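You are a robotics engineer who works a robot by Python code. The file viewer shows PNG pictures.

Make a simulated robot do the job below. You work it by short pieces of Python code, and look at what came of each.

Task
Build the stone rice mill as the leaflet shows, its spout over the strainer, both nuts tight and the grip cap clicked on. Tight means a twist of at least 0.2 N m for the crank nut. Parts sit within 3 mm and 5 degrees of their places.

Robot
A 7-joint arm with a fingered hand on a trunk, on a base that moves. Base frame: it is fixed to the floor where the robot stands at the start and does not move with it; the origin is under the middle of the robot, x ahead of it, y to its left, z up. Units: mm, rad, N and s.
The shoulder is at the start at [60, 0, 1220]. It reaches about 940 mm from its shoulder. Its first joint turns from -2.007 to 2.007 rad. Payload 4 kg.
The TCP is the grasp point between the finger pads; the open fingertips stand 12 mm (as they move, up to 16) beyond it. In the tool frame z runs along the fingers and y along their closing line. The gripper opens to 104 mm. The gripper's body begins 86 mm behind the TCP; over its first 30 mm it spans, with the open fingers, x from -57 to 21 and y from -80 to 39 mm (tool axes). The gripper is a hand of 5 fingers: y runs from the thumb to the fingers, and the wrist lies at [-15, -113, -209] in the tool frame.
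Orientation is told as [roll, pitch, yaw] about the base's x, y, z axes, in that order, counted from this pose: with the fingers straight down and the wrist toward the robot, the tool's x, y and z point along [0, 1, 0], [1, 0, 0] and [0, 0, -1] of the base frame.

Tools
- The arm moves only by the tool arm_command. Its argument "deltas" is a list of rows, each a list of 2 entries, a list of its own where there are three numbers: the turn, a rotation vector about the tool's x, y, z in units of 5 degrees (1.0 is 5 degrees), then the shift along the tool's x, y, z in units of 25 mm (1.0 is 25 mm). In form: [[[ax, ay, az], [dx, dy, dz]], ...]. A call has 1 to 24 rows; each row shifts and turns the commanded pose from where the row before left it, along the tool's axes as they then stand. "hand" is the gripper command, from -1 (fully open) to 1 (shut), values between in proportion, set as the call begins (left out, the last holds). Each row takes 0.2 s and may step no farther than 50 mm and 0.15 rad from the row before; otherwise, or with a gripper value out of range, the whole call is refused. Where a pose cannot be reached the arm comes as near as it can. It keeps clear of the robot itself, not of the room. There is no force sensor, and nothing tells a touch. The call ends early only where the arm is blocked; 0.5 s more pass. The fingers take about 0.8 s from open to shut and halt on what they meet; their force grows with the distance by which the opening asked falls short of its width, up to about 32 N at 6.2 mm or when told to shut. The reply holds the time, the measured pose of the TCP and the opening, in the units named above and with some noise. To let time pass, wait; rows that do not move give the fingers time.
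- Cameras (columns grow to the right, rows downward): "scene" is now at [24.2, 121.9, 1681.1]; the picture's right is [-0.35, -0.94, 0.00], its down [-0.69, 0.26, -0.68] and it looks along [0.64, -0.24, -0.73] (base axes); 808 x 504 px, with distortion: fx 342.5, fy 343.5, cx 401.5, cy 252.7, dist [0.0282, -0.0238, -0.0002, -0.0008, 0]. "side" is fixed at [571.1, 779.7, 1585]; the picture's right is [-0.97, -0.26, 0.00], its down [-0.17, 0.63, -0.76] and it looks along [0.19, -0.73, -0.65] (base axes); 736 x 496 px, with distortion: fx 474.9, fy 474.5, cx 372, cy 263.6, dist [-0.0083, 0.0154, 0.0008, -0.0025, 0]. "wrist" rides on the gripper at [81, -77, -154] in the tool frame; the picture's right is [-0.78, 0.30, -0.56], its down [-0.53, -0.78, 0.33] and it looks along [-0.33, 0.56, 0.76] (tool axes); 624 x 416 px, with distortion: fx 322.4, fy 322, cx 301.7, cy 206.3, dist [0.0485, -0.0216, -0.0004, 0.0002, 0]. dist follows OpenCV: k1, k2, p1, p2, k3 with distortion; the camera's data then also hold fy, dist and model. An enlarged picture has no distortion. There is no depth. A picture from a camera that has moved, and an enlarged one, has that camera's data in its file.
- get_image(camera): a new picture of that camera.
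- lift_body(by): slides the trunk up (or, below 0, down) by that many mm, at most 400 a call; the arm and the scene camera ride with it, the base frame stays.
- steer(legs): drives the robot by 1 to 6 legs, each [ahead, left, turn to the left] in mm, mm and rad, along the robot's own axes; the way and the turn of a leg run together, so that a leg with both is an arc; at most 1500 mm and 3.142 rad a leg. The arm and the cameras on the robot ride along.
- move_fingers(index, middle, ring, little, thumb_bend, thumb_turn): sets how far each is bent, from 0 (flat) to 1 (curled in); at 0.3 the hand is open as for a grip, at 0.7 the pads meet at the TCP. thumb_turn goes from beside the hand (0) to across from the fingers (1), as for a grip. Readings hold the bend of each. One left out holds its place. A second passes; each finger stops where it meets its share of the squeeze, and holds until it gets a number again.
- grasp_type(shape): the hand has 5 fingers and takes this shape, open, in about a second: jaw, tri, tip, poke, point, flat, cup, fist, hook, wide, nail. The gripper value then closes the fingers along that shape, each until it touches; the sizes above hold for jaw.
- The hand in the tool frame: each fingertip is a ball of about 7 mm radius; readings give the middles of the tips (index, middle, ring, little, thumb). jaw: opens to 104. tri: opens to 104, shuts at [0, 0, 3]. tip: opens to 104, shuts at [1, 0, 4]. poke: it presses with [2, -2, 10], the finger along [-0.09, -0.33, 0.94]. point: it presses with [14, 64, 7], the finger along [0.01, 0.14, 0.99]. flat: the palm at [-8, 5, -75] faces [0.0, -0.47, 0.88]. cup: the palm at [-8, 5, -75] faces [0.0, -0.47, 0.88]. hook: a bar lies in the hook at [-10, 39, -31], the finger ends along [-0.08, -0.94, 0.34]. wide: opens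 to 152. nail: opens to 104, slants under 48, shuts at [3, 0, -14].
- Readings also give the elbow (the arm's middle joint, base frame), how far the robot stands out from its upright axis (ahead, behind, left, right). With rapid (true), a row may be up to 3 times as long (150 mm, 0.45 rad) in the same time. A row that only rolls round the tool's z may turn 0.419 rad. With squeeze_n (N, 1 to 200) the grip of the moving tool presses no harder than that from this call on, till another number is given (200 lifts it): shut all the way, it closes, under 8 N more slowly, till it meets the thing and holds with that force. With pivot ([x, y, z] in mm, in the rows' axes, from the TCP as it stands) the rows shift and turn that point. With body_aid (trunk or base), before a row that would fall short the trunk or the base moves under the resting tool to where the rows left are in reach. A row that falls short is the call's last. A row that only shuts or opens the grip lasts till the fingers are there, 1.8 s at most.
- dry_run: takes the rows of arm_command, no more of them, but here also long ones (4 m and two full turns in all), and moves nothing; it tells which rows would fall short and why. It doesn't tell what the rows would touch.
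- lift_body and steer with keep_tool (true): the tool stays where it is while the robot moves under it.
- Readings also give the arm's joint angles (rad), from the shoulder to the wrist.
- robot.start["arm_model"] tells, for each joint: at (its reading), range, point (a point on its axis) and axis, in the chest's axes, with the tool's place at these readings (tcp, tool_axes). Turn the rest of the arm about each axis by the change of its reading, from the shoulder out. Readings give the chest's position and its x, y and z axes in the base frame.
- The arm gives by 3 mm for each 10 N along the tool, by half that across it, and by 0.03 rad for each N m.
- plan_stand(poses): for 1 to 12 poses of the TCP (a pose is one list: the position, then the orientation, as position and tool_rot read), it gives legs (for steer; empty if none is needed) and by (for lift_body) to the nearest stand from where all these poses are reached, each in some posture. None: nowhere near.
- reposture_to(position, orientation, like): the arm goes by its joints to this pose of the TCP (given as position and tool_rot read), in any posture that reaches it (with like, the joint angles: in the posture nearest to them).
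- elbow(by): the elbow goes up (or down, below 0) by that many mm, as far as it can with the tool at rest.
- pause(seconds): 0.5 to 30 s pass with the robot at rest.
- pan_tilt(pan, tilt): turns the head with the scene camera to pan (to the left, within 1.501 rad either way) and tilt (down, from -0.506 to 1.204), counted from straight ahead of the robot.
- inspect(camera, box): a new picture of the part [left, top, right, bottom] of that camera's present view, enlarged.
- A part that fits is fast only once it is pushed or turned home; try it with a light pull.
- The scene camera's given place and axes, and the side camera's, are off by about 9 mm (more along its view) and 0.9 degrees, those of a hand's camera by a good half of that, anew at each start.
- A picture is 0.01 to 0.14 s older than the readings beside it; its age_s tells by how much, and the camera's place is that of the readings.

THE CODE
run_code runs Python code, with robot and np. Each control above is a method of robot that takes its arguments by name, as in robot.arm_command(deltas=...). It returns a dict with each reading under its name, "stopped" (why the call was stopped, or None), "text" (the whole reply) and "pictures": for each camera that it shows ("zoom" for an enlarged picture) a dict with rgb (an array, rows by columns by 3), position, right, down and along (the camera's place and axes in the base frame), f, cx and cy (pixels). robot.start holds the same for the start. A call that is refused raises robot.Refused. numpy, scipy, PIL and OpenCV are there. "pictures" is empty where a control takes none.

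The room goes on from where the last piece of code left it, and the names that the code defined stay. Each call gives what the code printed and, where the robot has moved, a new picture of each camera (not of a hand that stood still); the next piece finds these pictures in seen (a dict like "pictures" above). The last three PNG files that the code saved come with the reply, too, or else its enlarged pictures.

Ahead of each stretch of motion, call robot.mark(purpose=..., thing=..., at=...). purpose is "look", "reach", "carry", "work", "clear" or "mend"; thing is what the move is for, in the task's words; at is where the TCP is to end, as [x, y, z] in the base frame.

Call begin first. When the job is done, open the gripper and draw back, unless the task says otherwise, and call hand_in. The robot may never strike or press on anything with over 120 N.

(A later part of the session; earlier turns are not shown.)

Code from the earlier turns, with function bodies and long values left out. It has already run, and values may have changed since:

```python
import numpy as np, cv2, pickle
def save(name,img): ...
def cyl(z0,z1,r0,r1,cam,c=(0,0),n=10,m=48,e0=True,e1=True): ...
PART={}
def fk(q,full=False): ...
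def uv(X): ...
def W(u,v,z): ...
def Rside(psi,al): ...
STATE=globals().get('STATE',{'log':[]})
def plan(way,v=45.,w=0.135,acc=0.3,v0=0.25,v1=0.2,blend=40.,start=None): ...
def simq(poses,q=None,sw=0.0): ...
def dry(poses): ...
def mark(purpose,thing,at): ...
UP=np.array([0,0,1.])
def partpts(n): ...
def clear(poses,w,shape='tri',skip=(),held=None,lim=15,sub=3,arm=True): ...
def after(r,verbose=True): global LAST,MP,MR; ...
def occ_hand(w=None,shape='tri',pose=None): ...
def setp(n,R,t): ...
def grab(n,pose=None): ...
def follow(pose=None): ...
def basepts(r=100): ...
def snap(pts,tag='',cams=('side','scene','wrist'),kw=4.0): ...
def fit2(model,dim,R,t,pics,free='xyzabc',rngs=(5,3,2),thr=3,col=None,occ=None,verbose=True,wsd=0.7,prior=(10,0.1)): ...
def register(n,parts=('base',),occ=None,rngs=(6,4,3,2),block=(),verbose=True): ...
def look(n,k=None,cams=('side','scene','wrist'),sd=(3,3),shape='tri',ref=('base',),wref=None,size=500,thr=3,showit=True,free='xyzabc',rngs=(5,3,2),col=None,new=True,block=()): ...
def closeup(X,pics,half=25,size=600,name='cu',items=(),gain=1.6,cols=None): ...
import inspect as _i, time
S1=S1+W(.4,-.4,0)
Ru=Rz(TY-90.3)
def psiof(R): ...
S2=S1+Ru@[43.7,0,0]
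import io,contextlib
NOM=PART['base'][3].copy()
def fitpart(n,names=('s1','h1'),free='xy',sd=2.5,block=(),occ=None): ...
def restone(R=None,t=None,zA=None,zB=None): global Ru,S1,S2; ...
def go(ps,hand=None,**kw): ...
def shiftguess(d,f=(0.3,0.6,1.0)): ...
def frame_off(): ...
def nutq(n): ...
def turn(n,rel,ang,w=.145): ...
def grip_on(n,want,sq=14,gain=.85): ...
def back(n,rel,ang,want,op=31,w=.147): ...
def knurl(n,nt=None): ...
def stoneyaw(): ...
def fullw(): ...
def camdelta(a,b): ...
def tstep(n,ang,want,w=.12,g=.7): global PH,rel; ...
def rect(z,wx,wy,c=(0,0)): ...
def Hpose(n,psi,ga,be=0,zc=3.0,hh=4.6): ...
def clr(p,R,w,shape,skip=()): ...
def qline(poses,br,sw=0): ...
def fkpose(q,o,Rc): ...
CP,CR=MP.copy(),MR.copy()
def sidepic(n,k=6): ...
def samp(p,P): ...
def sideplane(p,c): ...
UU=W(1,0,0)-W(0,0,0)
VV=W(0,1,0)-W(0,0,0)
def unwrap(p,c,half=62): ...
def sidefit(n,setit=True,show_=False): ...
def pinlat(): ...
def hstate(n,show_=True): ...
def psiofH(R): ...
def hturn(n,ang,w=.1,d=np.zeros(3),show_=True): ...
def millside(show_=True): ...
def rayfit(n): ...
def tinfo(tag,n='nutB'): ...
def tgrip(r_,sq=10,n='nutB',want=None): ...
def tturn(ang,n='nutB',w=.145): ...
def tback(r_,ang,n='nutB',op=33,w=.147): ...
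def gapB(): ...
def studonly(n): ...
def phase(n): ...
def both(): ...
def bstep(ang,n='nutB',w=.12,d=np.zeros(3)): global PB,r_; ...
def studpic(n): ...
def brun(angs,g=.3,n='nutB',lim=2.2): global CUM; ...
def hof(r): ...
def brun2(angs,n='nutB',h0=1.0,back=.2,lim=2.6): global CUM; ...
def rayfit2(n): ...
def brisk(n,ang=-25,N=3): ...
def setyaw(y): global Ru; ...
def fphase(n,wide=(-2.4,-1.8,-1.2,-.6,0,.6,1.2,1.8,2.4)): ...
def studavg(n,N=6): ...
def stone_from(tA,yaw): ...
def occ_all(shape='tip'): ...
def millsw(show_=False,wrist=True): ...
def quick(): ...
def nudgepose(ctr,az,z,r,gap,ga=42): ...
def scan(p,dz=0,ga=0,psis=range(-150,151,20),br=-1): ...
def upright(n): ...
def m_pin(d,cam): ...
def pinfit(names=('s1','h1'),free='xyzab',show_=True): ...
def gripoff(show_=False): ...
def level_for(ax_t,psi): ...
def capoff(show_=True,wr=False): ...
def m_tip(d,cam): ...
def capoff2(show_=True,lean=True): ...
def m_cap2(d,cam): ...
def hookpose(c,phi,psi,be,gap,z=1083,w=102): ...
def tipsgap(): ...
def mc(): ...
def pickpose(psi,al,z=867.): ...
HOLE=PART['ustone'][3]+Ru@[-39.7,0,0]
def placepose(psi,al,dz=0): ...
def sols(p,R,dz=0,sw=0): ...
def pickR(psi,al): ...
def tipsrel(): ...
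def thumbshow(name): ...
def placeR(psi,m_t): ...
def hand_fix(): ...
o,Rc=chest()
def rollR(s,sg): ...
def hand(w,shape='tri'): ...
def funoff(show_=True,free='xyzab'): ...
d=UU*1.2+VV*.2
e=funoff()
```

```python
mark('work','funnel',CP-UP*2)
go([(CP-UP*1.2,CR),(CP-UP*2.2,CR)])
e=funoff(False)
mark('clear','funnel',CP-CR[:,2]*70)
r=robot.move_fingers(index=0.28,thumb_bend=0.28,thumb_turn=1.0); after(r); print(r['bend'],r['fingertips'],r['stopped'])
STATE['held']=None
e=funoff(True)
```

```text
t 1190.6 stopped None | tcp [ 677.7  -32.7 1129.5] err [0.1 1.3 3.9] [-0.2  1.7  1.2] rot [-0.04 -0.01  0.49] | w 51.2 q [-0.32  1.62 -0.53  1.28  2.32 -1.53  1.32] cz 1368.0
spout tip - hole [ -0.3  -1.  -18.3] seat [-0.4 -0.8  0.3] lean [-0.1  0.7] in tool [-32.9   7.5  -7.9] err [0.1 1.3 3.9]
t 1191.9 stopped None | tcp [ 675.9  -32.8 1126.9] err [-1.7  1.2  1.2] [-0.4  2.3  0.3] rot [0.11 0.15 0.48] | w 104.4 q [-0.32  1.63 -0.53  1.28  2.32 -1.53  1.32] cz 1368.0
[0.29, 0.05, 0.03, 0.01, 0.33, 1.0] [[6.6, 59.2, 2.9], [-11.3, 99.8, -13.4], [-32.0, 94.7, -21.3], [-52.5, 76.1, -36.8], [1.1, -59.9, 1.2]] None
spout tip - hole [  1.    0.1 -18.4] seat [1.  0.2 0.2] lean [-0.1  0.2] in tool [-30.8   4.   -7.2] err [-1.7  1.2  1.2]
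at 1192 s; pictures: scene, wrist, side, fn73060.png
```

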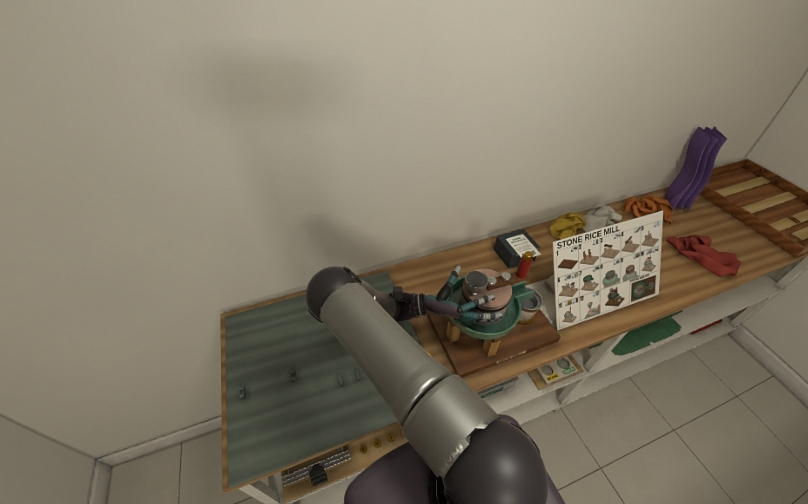

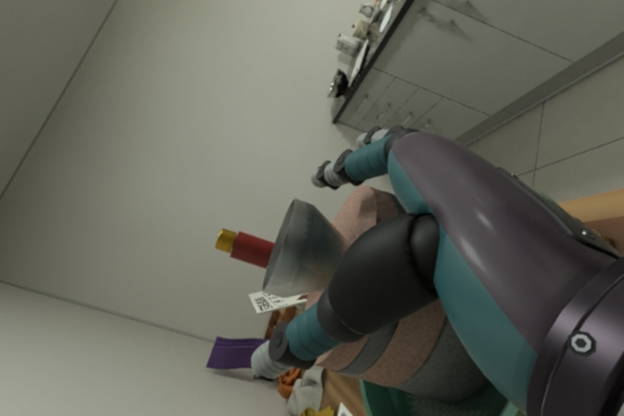

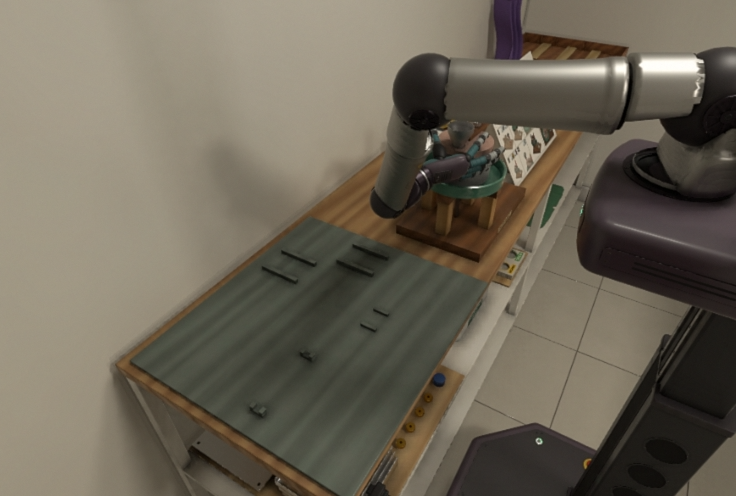

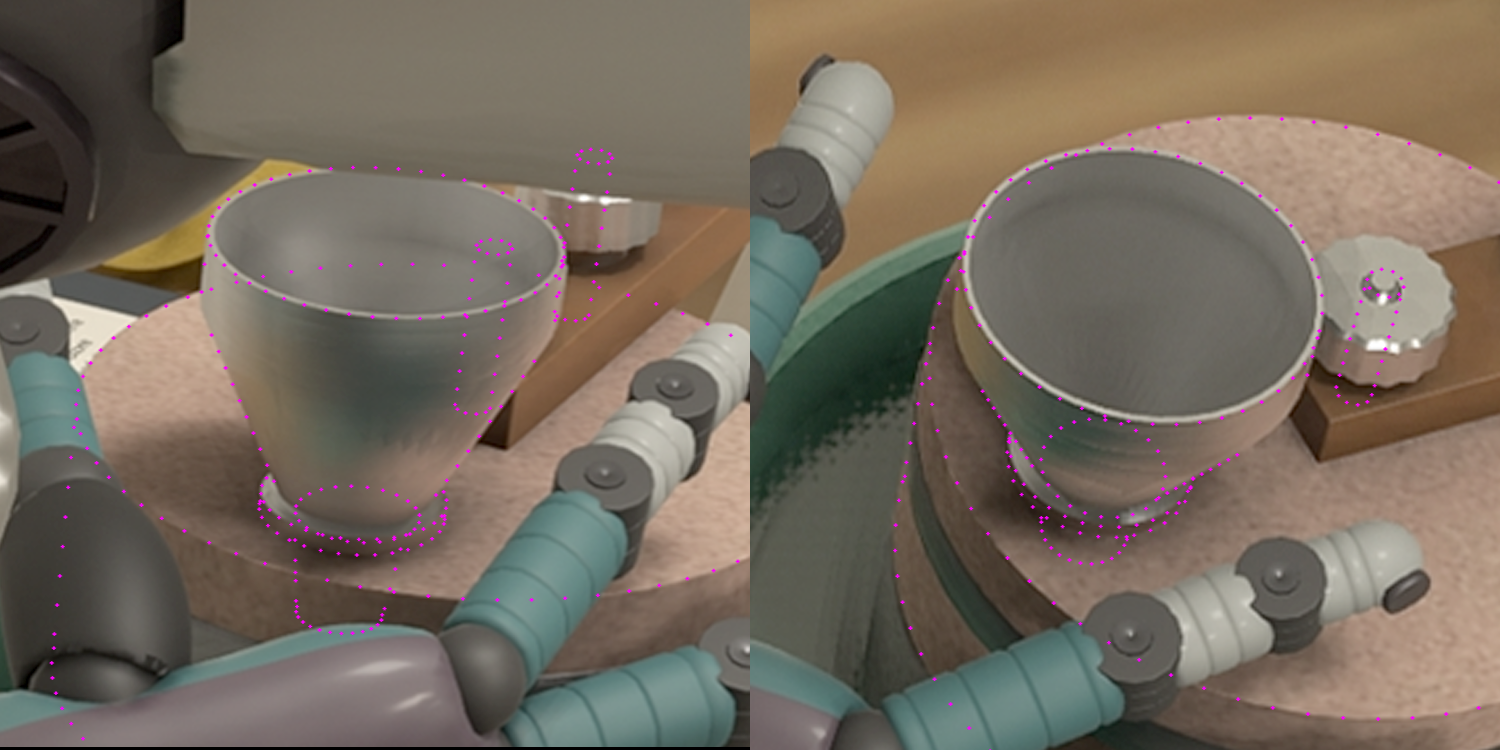

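```python
f=CR[:,2].copy(); f[2]=0; f/=np.linalg.norm(f)
endR=Rside(-45,15); endp=W(640,190,1230)
way=[(CP-f*75+UP*8,CR,35),(endp,endR)]
ps=plan(way,v=38,w=.11)
print(len(ps)); clear(ps,104,'pin2',lim=30); print(dry(ps)); Q=simq(ps,sw=-.4); print(Q[[0,-1]].round(2))
J=fk(Q[-1],True)[2]@Rc.T+o; print([uv(J[i]).round(0) for i in(1,3,5)])
```

```text
11
clear: ustone/little 17.1@0, basin/palm 18.7@0, basin/little 18.8@0, lstone/little 20.3@0, funnel/index 20.6@0, ustone/index 25.2@0, ustone/ring 25.2@0, funnel/thumb 25.6@0 of 11
every row is in reach
fingertips at the last pose, as now bent (base frame): [[617.0, -38.0, 1236.0], [571.0, -39.0, 1223.0], [571.0, -25.0, 1205.0], [577.0, 1.0, 1189.0], [720.0, 22.0, 1231.0]]
[[-0.21  1.56 -0.33  1.28  2.14 -1.67  1.41]
 [-0.99  0.92 -0.49  1.97  2.33 -1.25  0.92]]
[array([ 261.,  211., 1369.]), array([ 411.,  447., 1579.]), array([ 573.,  418., 1270.])]
at 1192 s; pictures: scene, wrist, side
```

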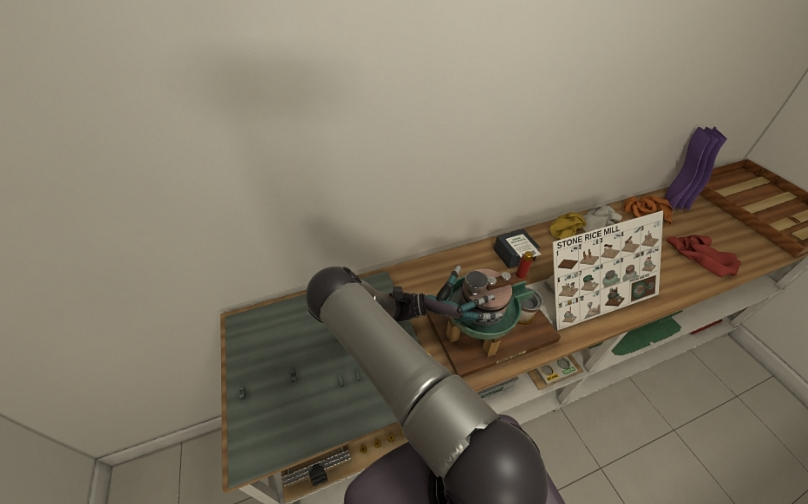

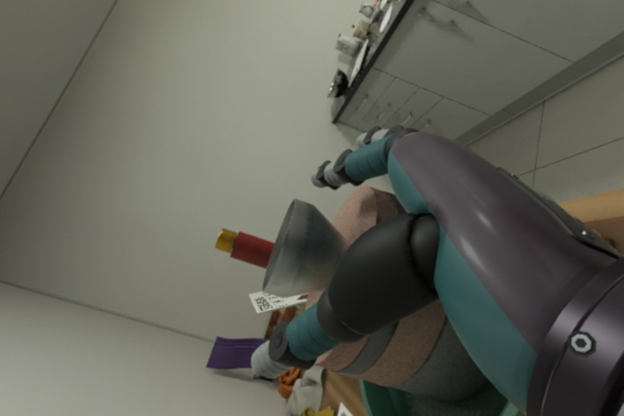

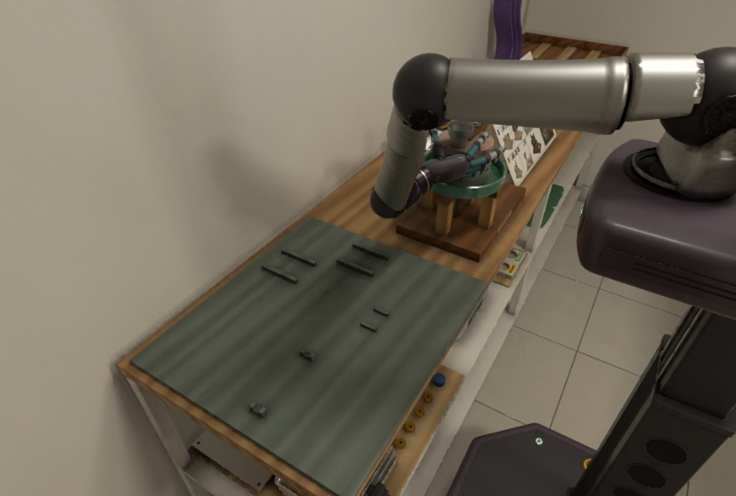

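```python
endp=W(750,200,1230)
ps=plan([(CP-f*75+UP*8,CR,35),(endp,endR)],v=38,w=.11)
clear(ps,104,'pin2',lim=25)
mark('clear','stone rice mill',endp)
go(ps,squeeze_n=200)
pts=np.vstack([basepts(100),partpts('ustone'),partpts('crank'),partpts('basin'),partpts('cap'),partpts('funnel'),partpts('strainer')]); snap(pts,'1',('side','scene'))
oc=occ_hand(shape='pin2')
for a in('s1','h1'): register(a,('base',),occ=oc,block=['ustone','basin','funnel'],verbose=False)
save('final1',closeup(NOM+UP*1020-VV*50,['s1','h1'],230,850,None,[],gain=1.3))
```

```text
clear: ustone/little 17.1@0, basin/palm 18.7@0, basin/little 18.8@0, lstone/little 20.3@0, funnel/index 20.6@0 of 11
t 1194.6 stopped None | tcp [ 749.9  200.8 1228.5] err [-0.1  0.8 -1.5] [-0.4  1.2 -1.9] rot [-0.13  0.21  0.5 ] | w 106.3 q [-0.68  1.   -0.29  1.62  2.15 -1.41  0.81] cz 1370.3
at 1195 s; pictures: scene, wrist, side, final1.png
```

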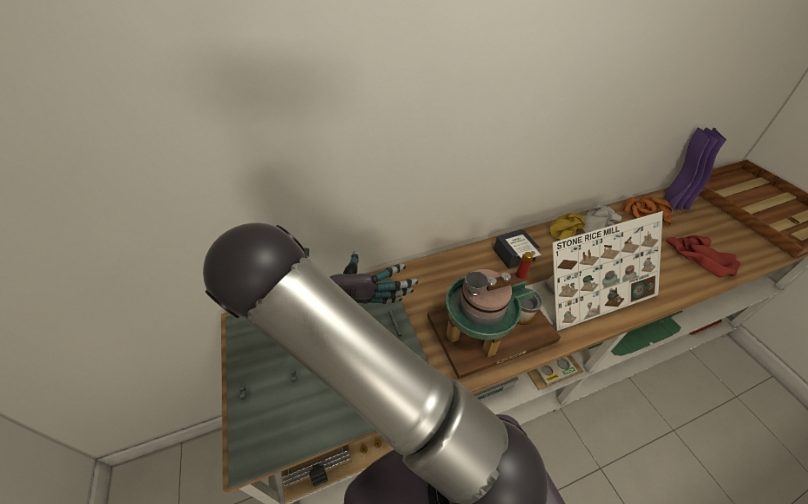

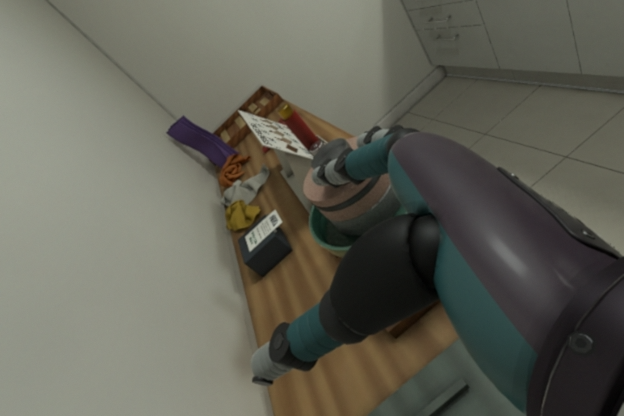

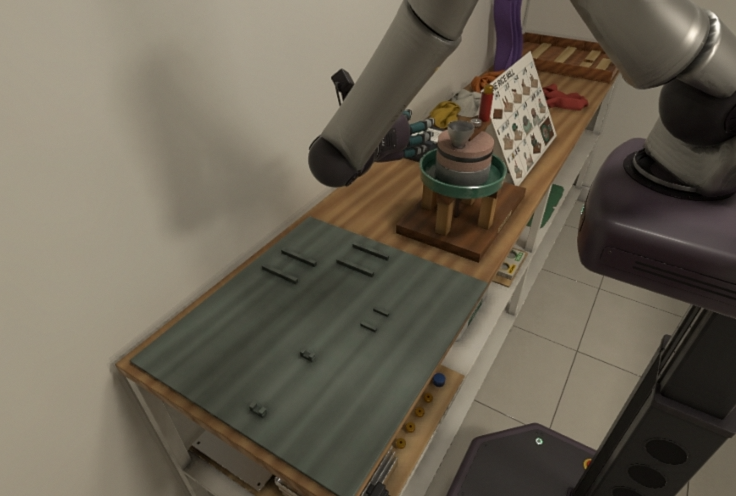

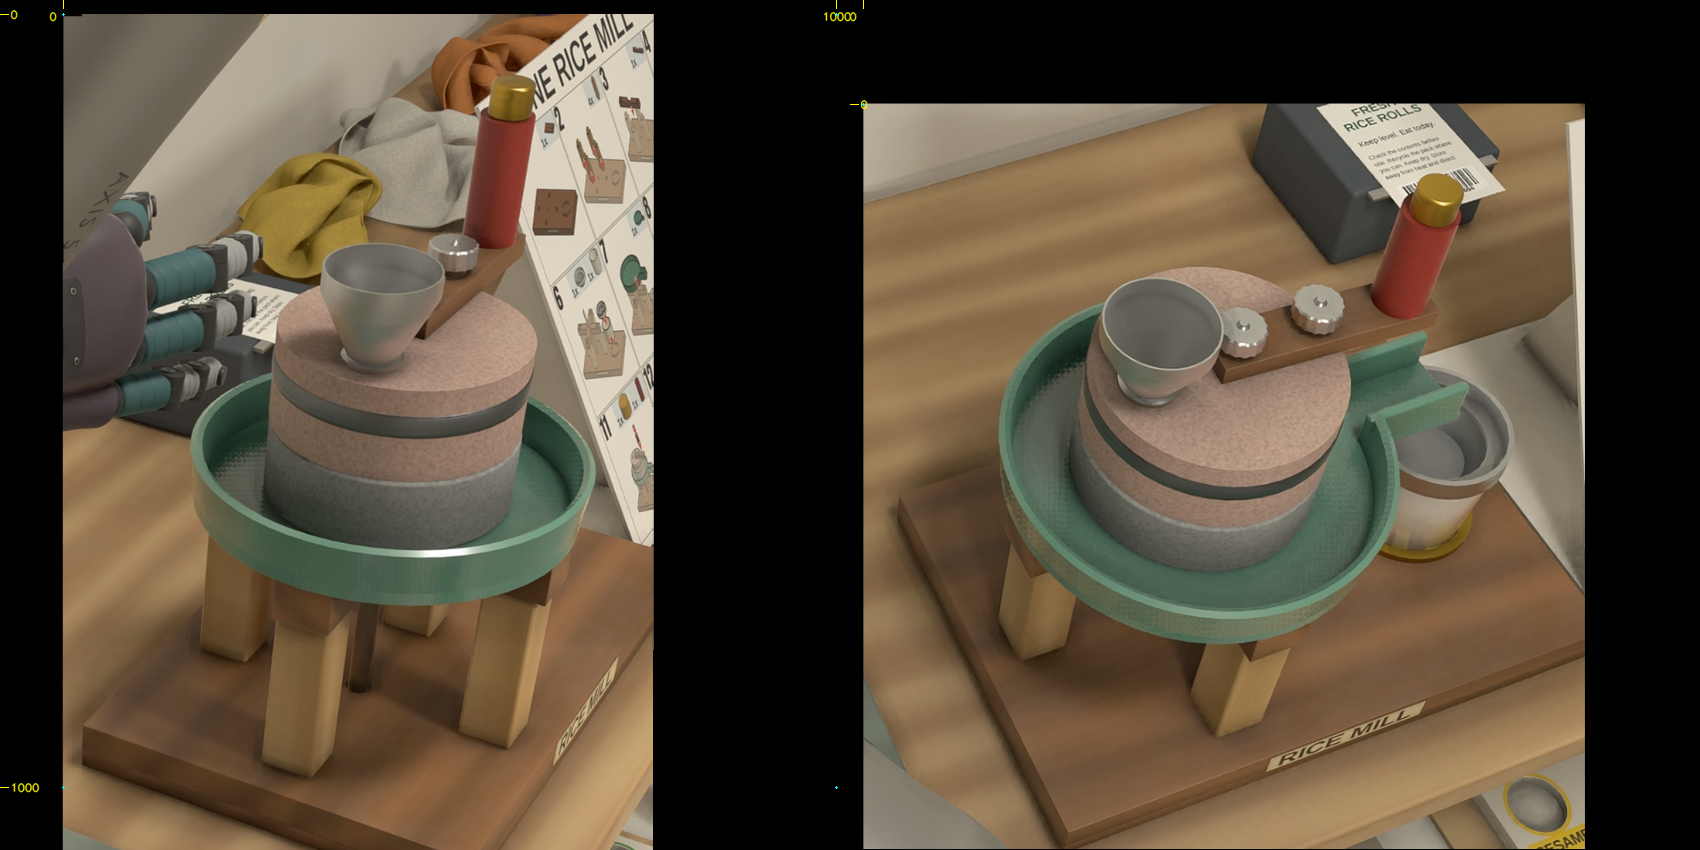

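```python
ocf=np.vstack([oc,np.array([[*(PART['funnel'][3]+UP*z),r] for z,r in((8,16),(22,23),(36,29))])])
for n in('basin','lstone','ustone'): fitpart(n,free='xy' if n=='lstone' else 'xyc',sd=2.0,occ=ocf)
restone(zA=27,zB=27); frame_off()
def rep(n,free,o_=oc,nm=('s1','h1')):
    m,d,R,t=PART[n]; d,R2,t2=fit2(m,d,R,t,list(nm),free,rngs=(4,3,2),occ=o_,verbose=False); setp(n,R2,t2)
    print(n,uv(t2-NOM).round(1),'lean',np.degrees(uv(R2[:,2])[:2]).round(1))
setp('grip',np.eye(3),PART['ustone'][3]+Ru@[100.7,0,0]+UP*77.8); setp('cap',np.eye(3),PART['grip'][3]+UP*17)
rep('grip','xyzab'); rep('cap','xyz'); rep('funnel','xyzab'); rep('ustone','xyzabc',ocf)
print('hole',uv(PART['ustone'][3]+Ru@[-39.7,0,0]-NOM).round(1))
for n in('strainer','cup','axle','leg_far','leg_left'): print(n,uv(PART[n][3]-NOM).round(1))
save('final2',closeup(PART['cap'][3]-UP*15,['s1','h1'],28,600,None,[],gain=1.4))
save('final3',closeup(PART['strainer'][3],['h1'],90,900,None,['strainer','cup','basin'],gain=1.4))
save('final4',closeup((S1+S2)/2+UP*18,['s1','h1'],48,800,None,[],gain=1.4))
```

```text
basin [ -0.4  -0.  996.5] yaw -89.2 lean [0. 0.]  [(291, 0.31), (296, 0.18)] cam shifts [[0.9, -2.1, -1.2], [1.5, -1.4, -3.0]]
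lstone [  -0.7    0.5 1043.9] yaw 17.1 lean [0. 0.]  [(101, 0.39), (111, 0.29)] cam shifts [[2.1, -5.4, -3.0], [2.4, -2.3, -4.4]]
ustone [   0.5   -0.7 1095. ] yaw -89.9 lean [0. 0.]  [(123, 0.28), (152, 0.33)] cam shifts [[2.0, -5.2, -2.5], [2.1, -2.0, -3.8]]
beamN [-0.1 -0.9] lean [0. 0.]; beamF [ 0.9 -1.2] lean [0. 0.]; leg_far [-0.5 -0.5] lean [ 0.2 -0.6]; leg_left [0.  0.5] lean [ 0.6 -1. ]
grip [   1.5 -103.9 1171.7] lean [ 3.2 -2.5]
cap [  -1.6  -99.5 1190.5] lean [0. 0.]
funnel [   1.7   39.5 1095.3] lean [ 0.  -0.4]
ustone [   0.5   -0.7 1095. ] lean [-0.1  0.1]
hole [   0.4   39.  1095. ]
strainer [  -0.2 -170.3  962.7]
cup [  -0.3 -170.9  880.6]
axle [ -0.3   0.5 965.8]
leg_far [-79.7   0.1 925.9]
leg_left [  0.1  80.4 925.9]
at 1195 s; pictures: final2.png, final3.png, final4.png
```

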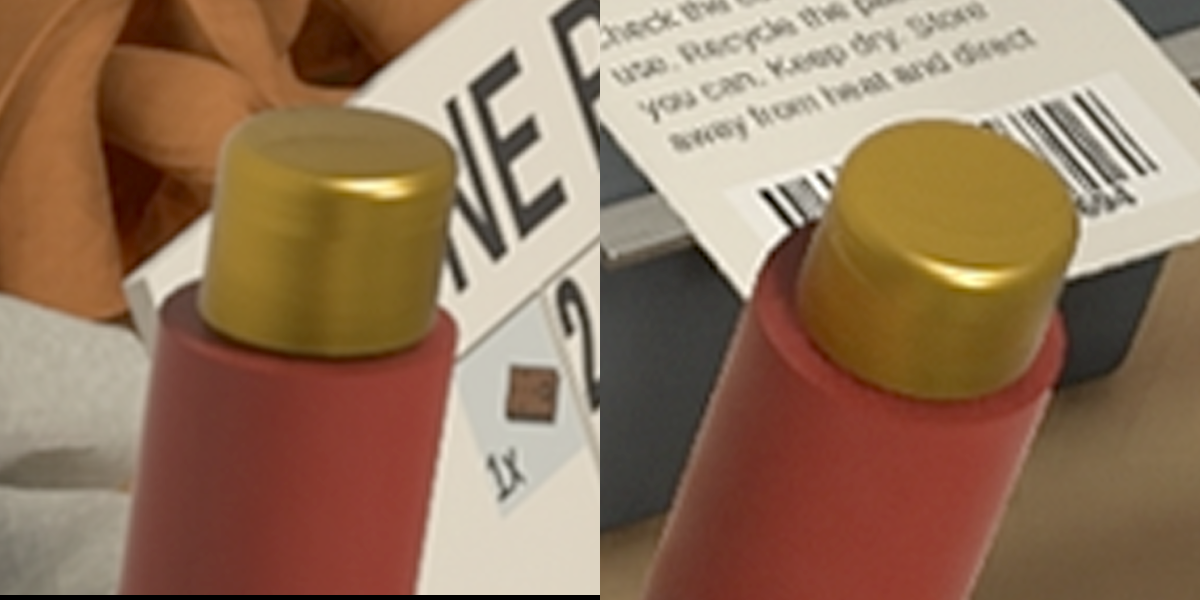

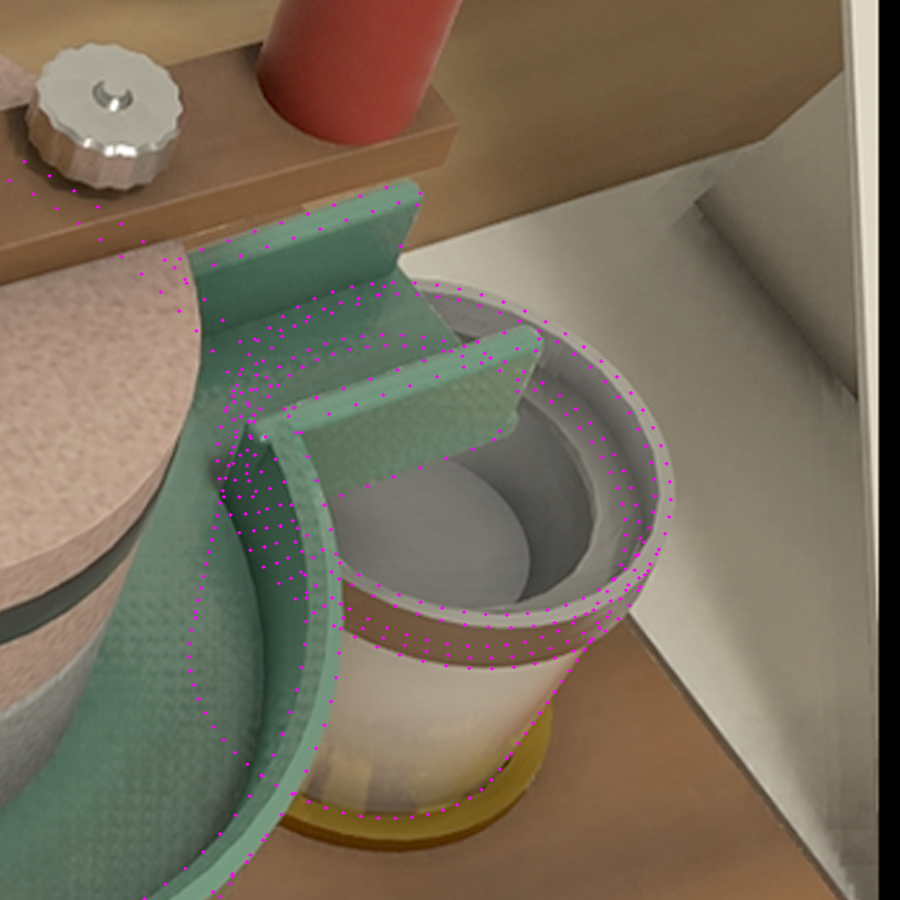

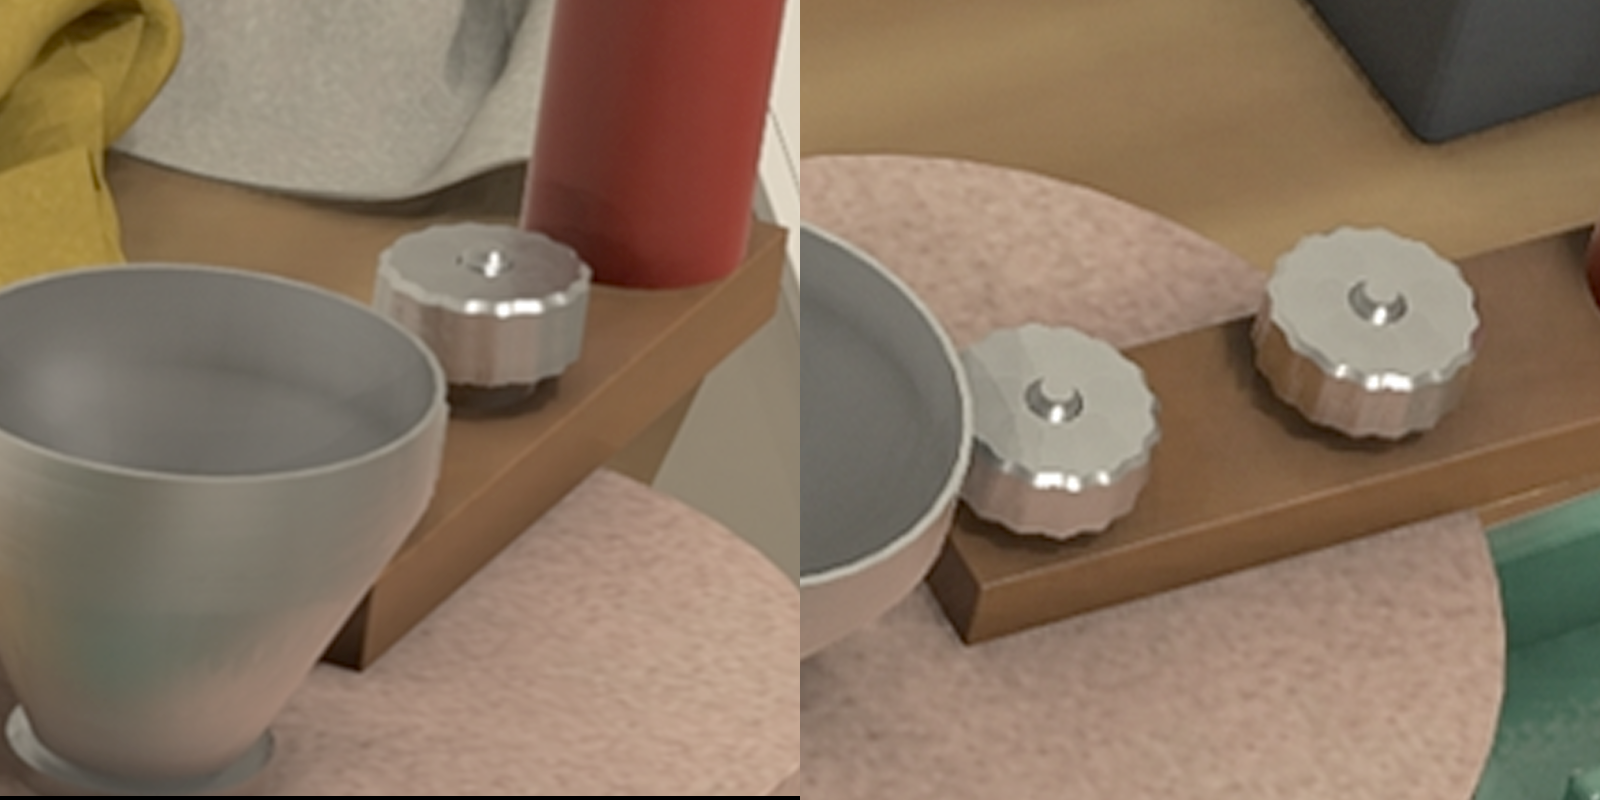

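```python
t0=PART['ustone'][3]+Ru@[100.7,0,0]+UP*77.8-UU*2.0
def m_side(d,cam): return [cyl(-65.6,0,13.8,13.8,cam,n=14,m=40)]
capocc=np.array([[*(t0+UP*9),12.5]])
d,R,t=fit2(m_side,{},np.eye(3),t0,['s1','h1'],'xyz',rngs=(5,4,3,2),occ=capocc)
d,R,t=fit2(m_side,{},R,t,['s1','h1'],'xyzab',rngs=(2,2),occ=capocc); setp('grip',R,t); print(uv(t-NOM).round(1),np.degrees(uv(R[:,2])[:2]).round(1))
m,d,_,_=PART['cap']; d,R2,t2=fit2(m,d,np.eye(3),t+UP*17,['s1','h1'],'xyz',rngs=(3,2,2)); setp('cap',R2,t2); print(uv(t2-NOM).round(1))
save('final5',closeup(t-UP*22,['s1','h1'],52,800,None,['grip','cap'],gain=1.4))
```

```text
fit2 [ 671.2 -175.8 1174.2] [(72, 0.48), (72, 0.36)] cam shifts [[2.5, -7.7, -2.9], [2.6, -2.9, -3.8]]
fit2 [ 671.2 -175.7 1174.4] [(65, 0.17), (72, 0.32)] cam shifts [[-1.6, 5.0, 1.9], [3.8, -4.2, -5.4]]
[  -2.6 -100.2 1174.4] [-0.   0.3]
fit2 [ 671.3 -176.6 1190. ] [(76, 0.38), (78, 0.46)] cam shifts [[0.7, -2.0, -0.7], [3.3, -3.8, -4.8]]
[  -2.5 -101.2 1190. ]
at 1195 s; pictures: final5.png
```

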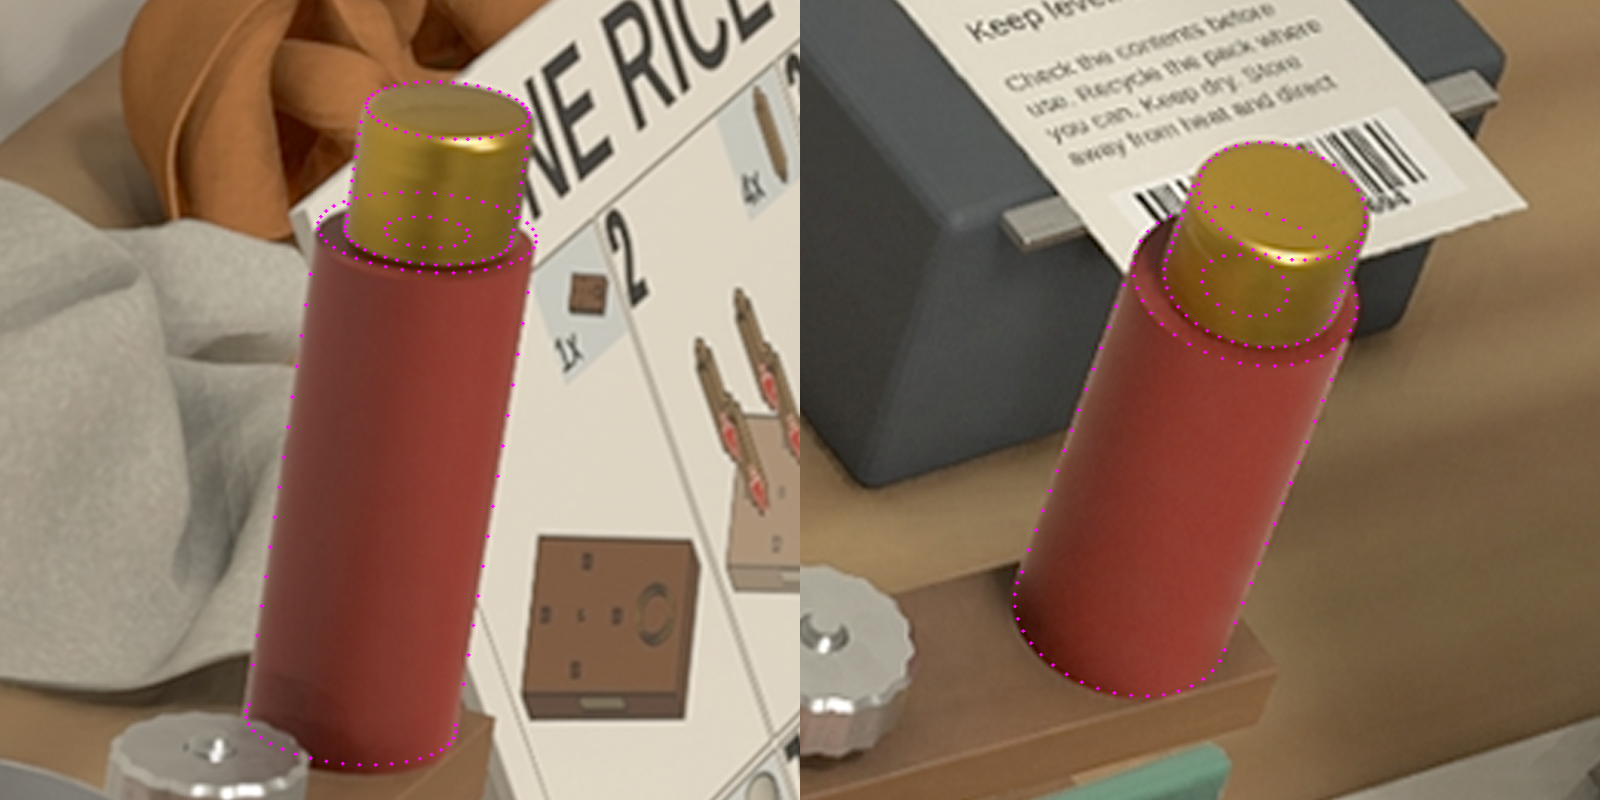

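Request:
hand_in()

```text
Handed in.
```

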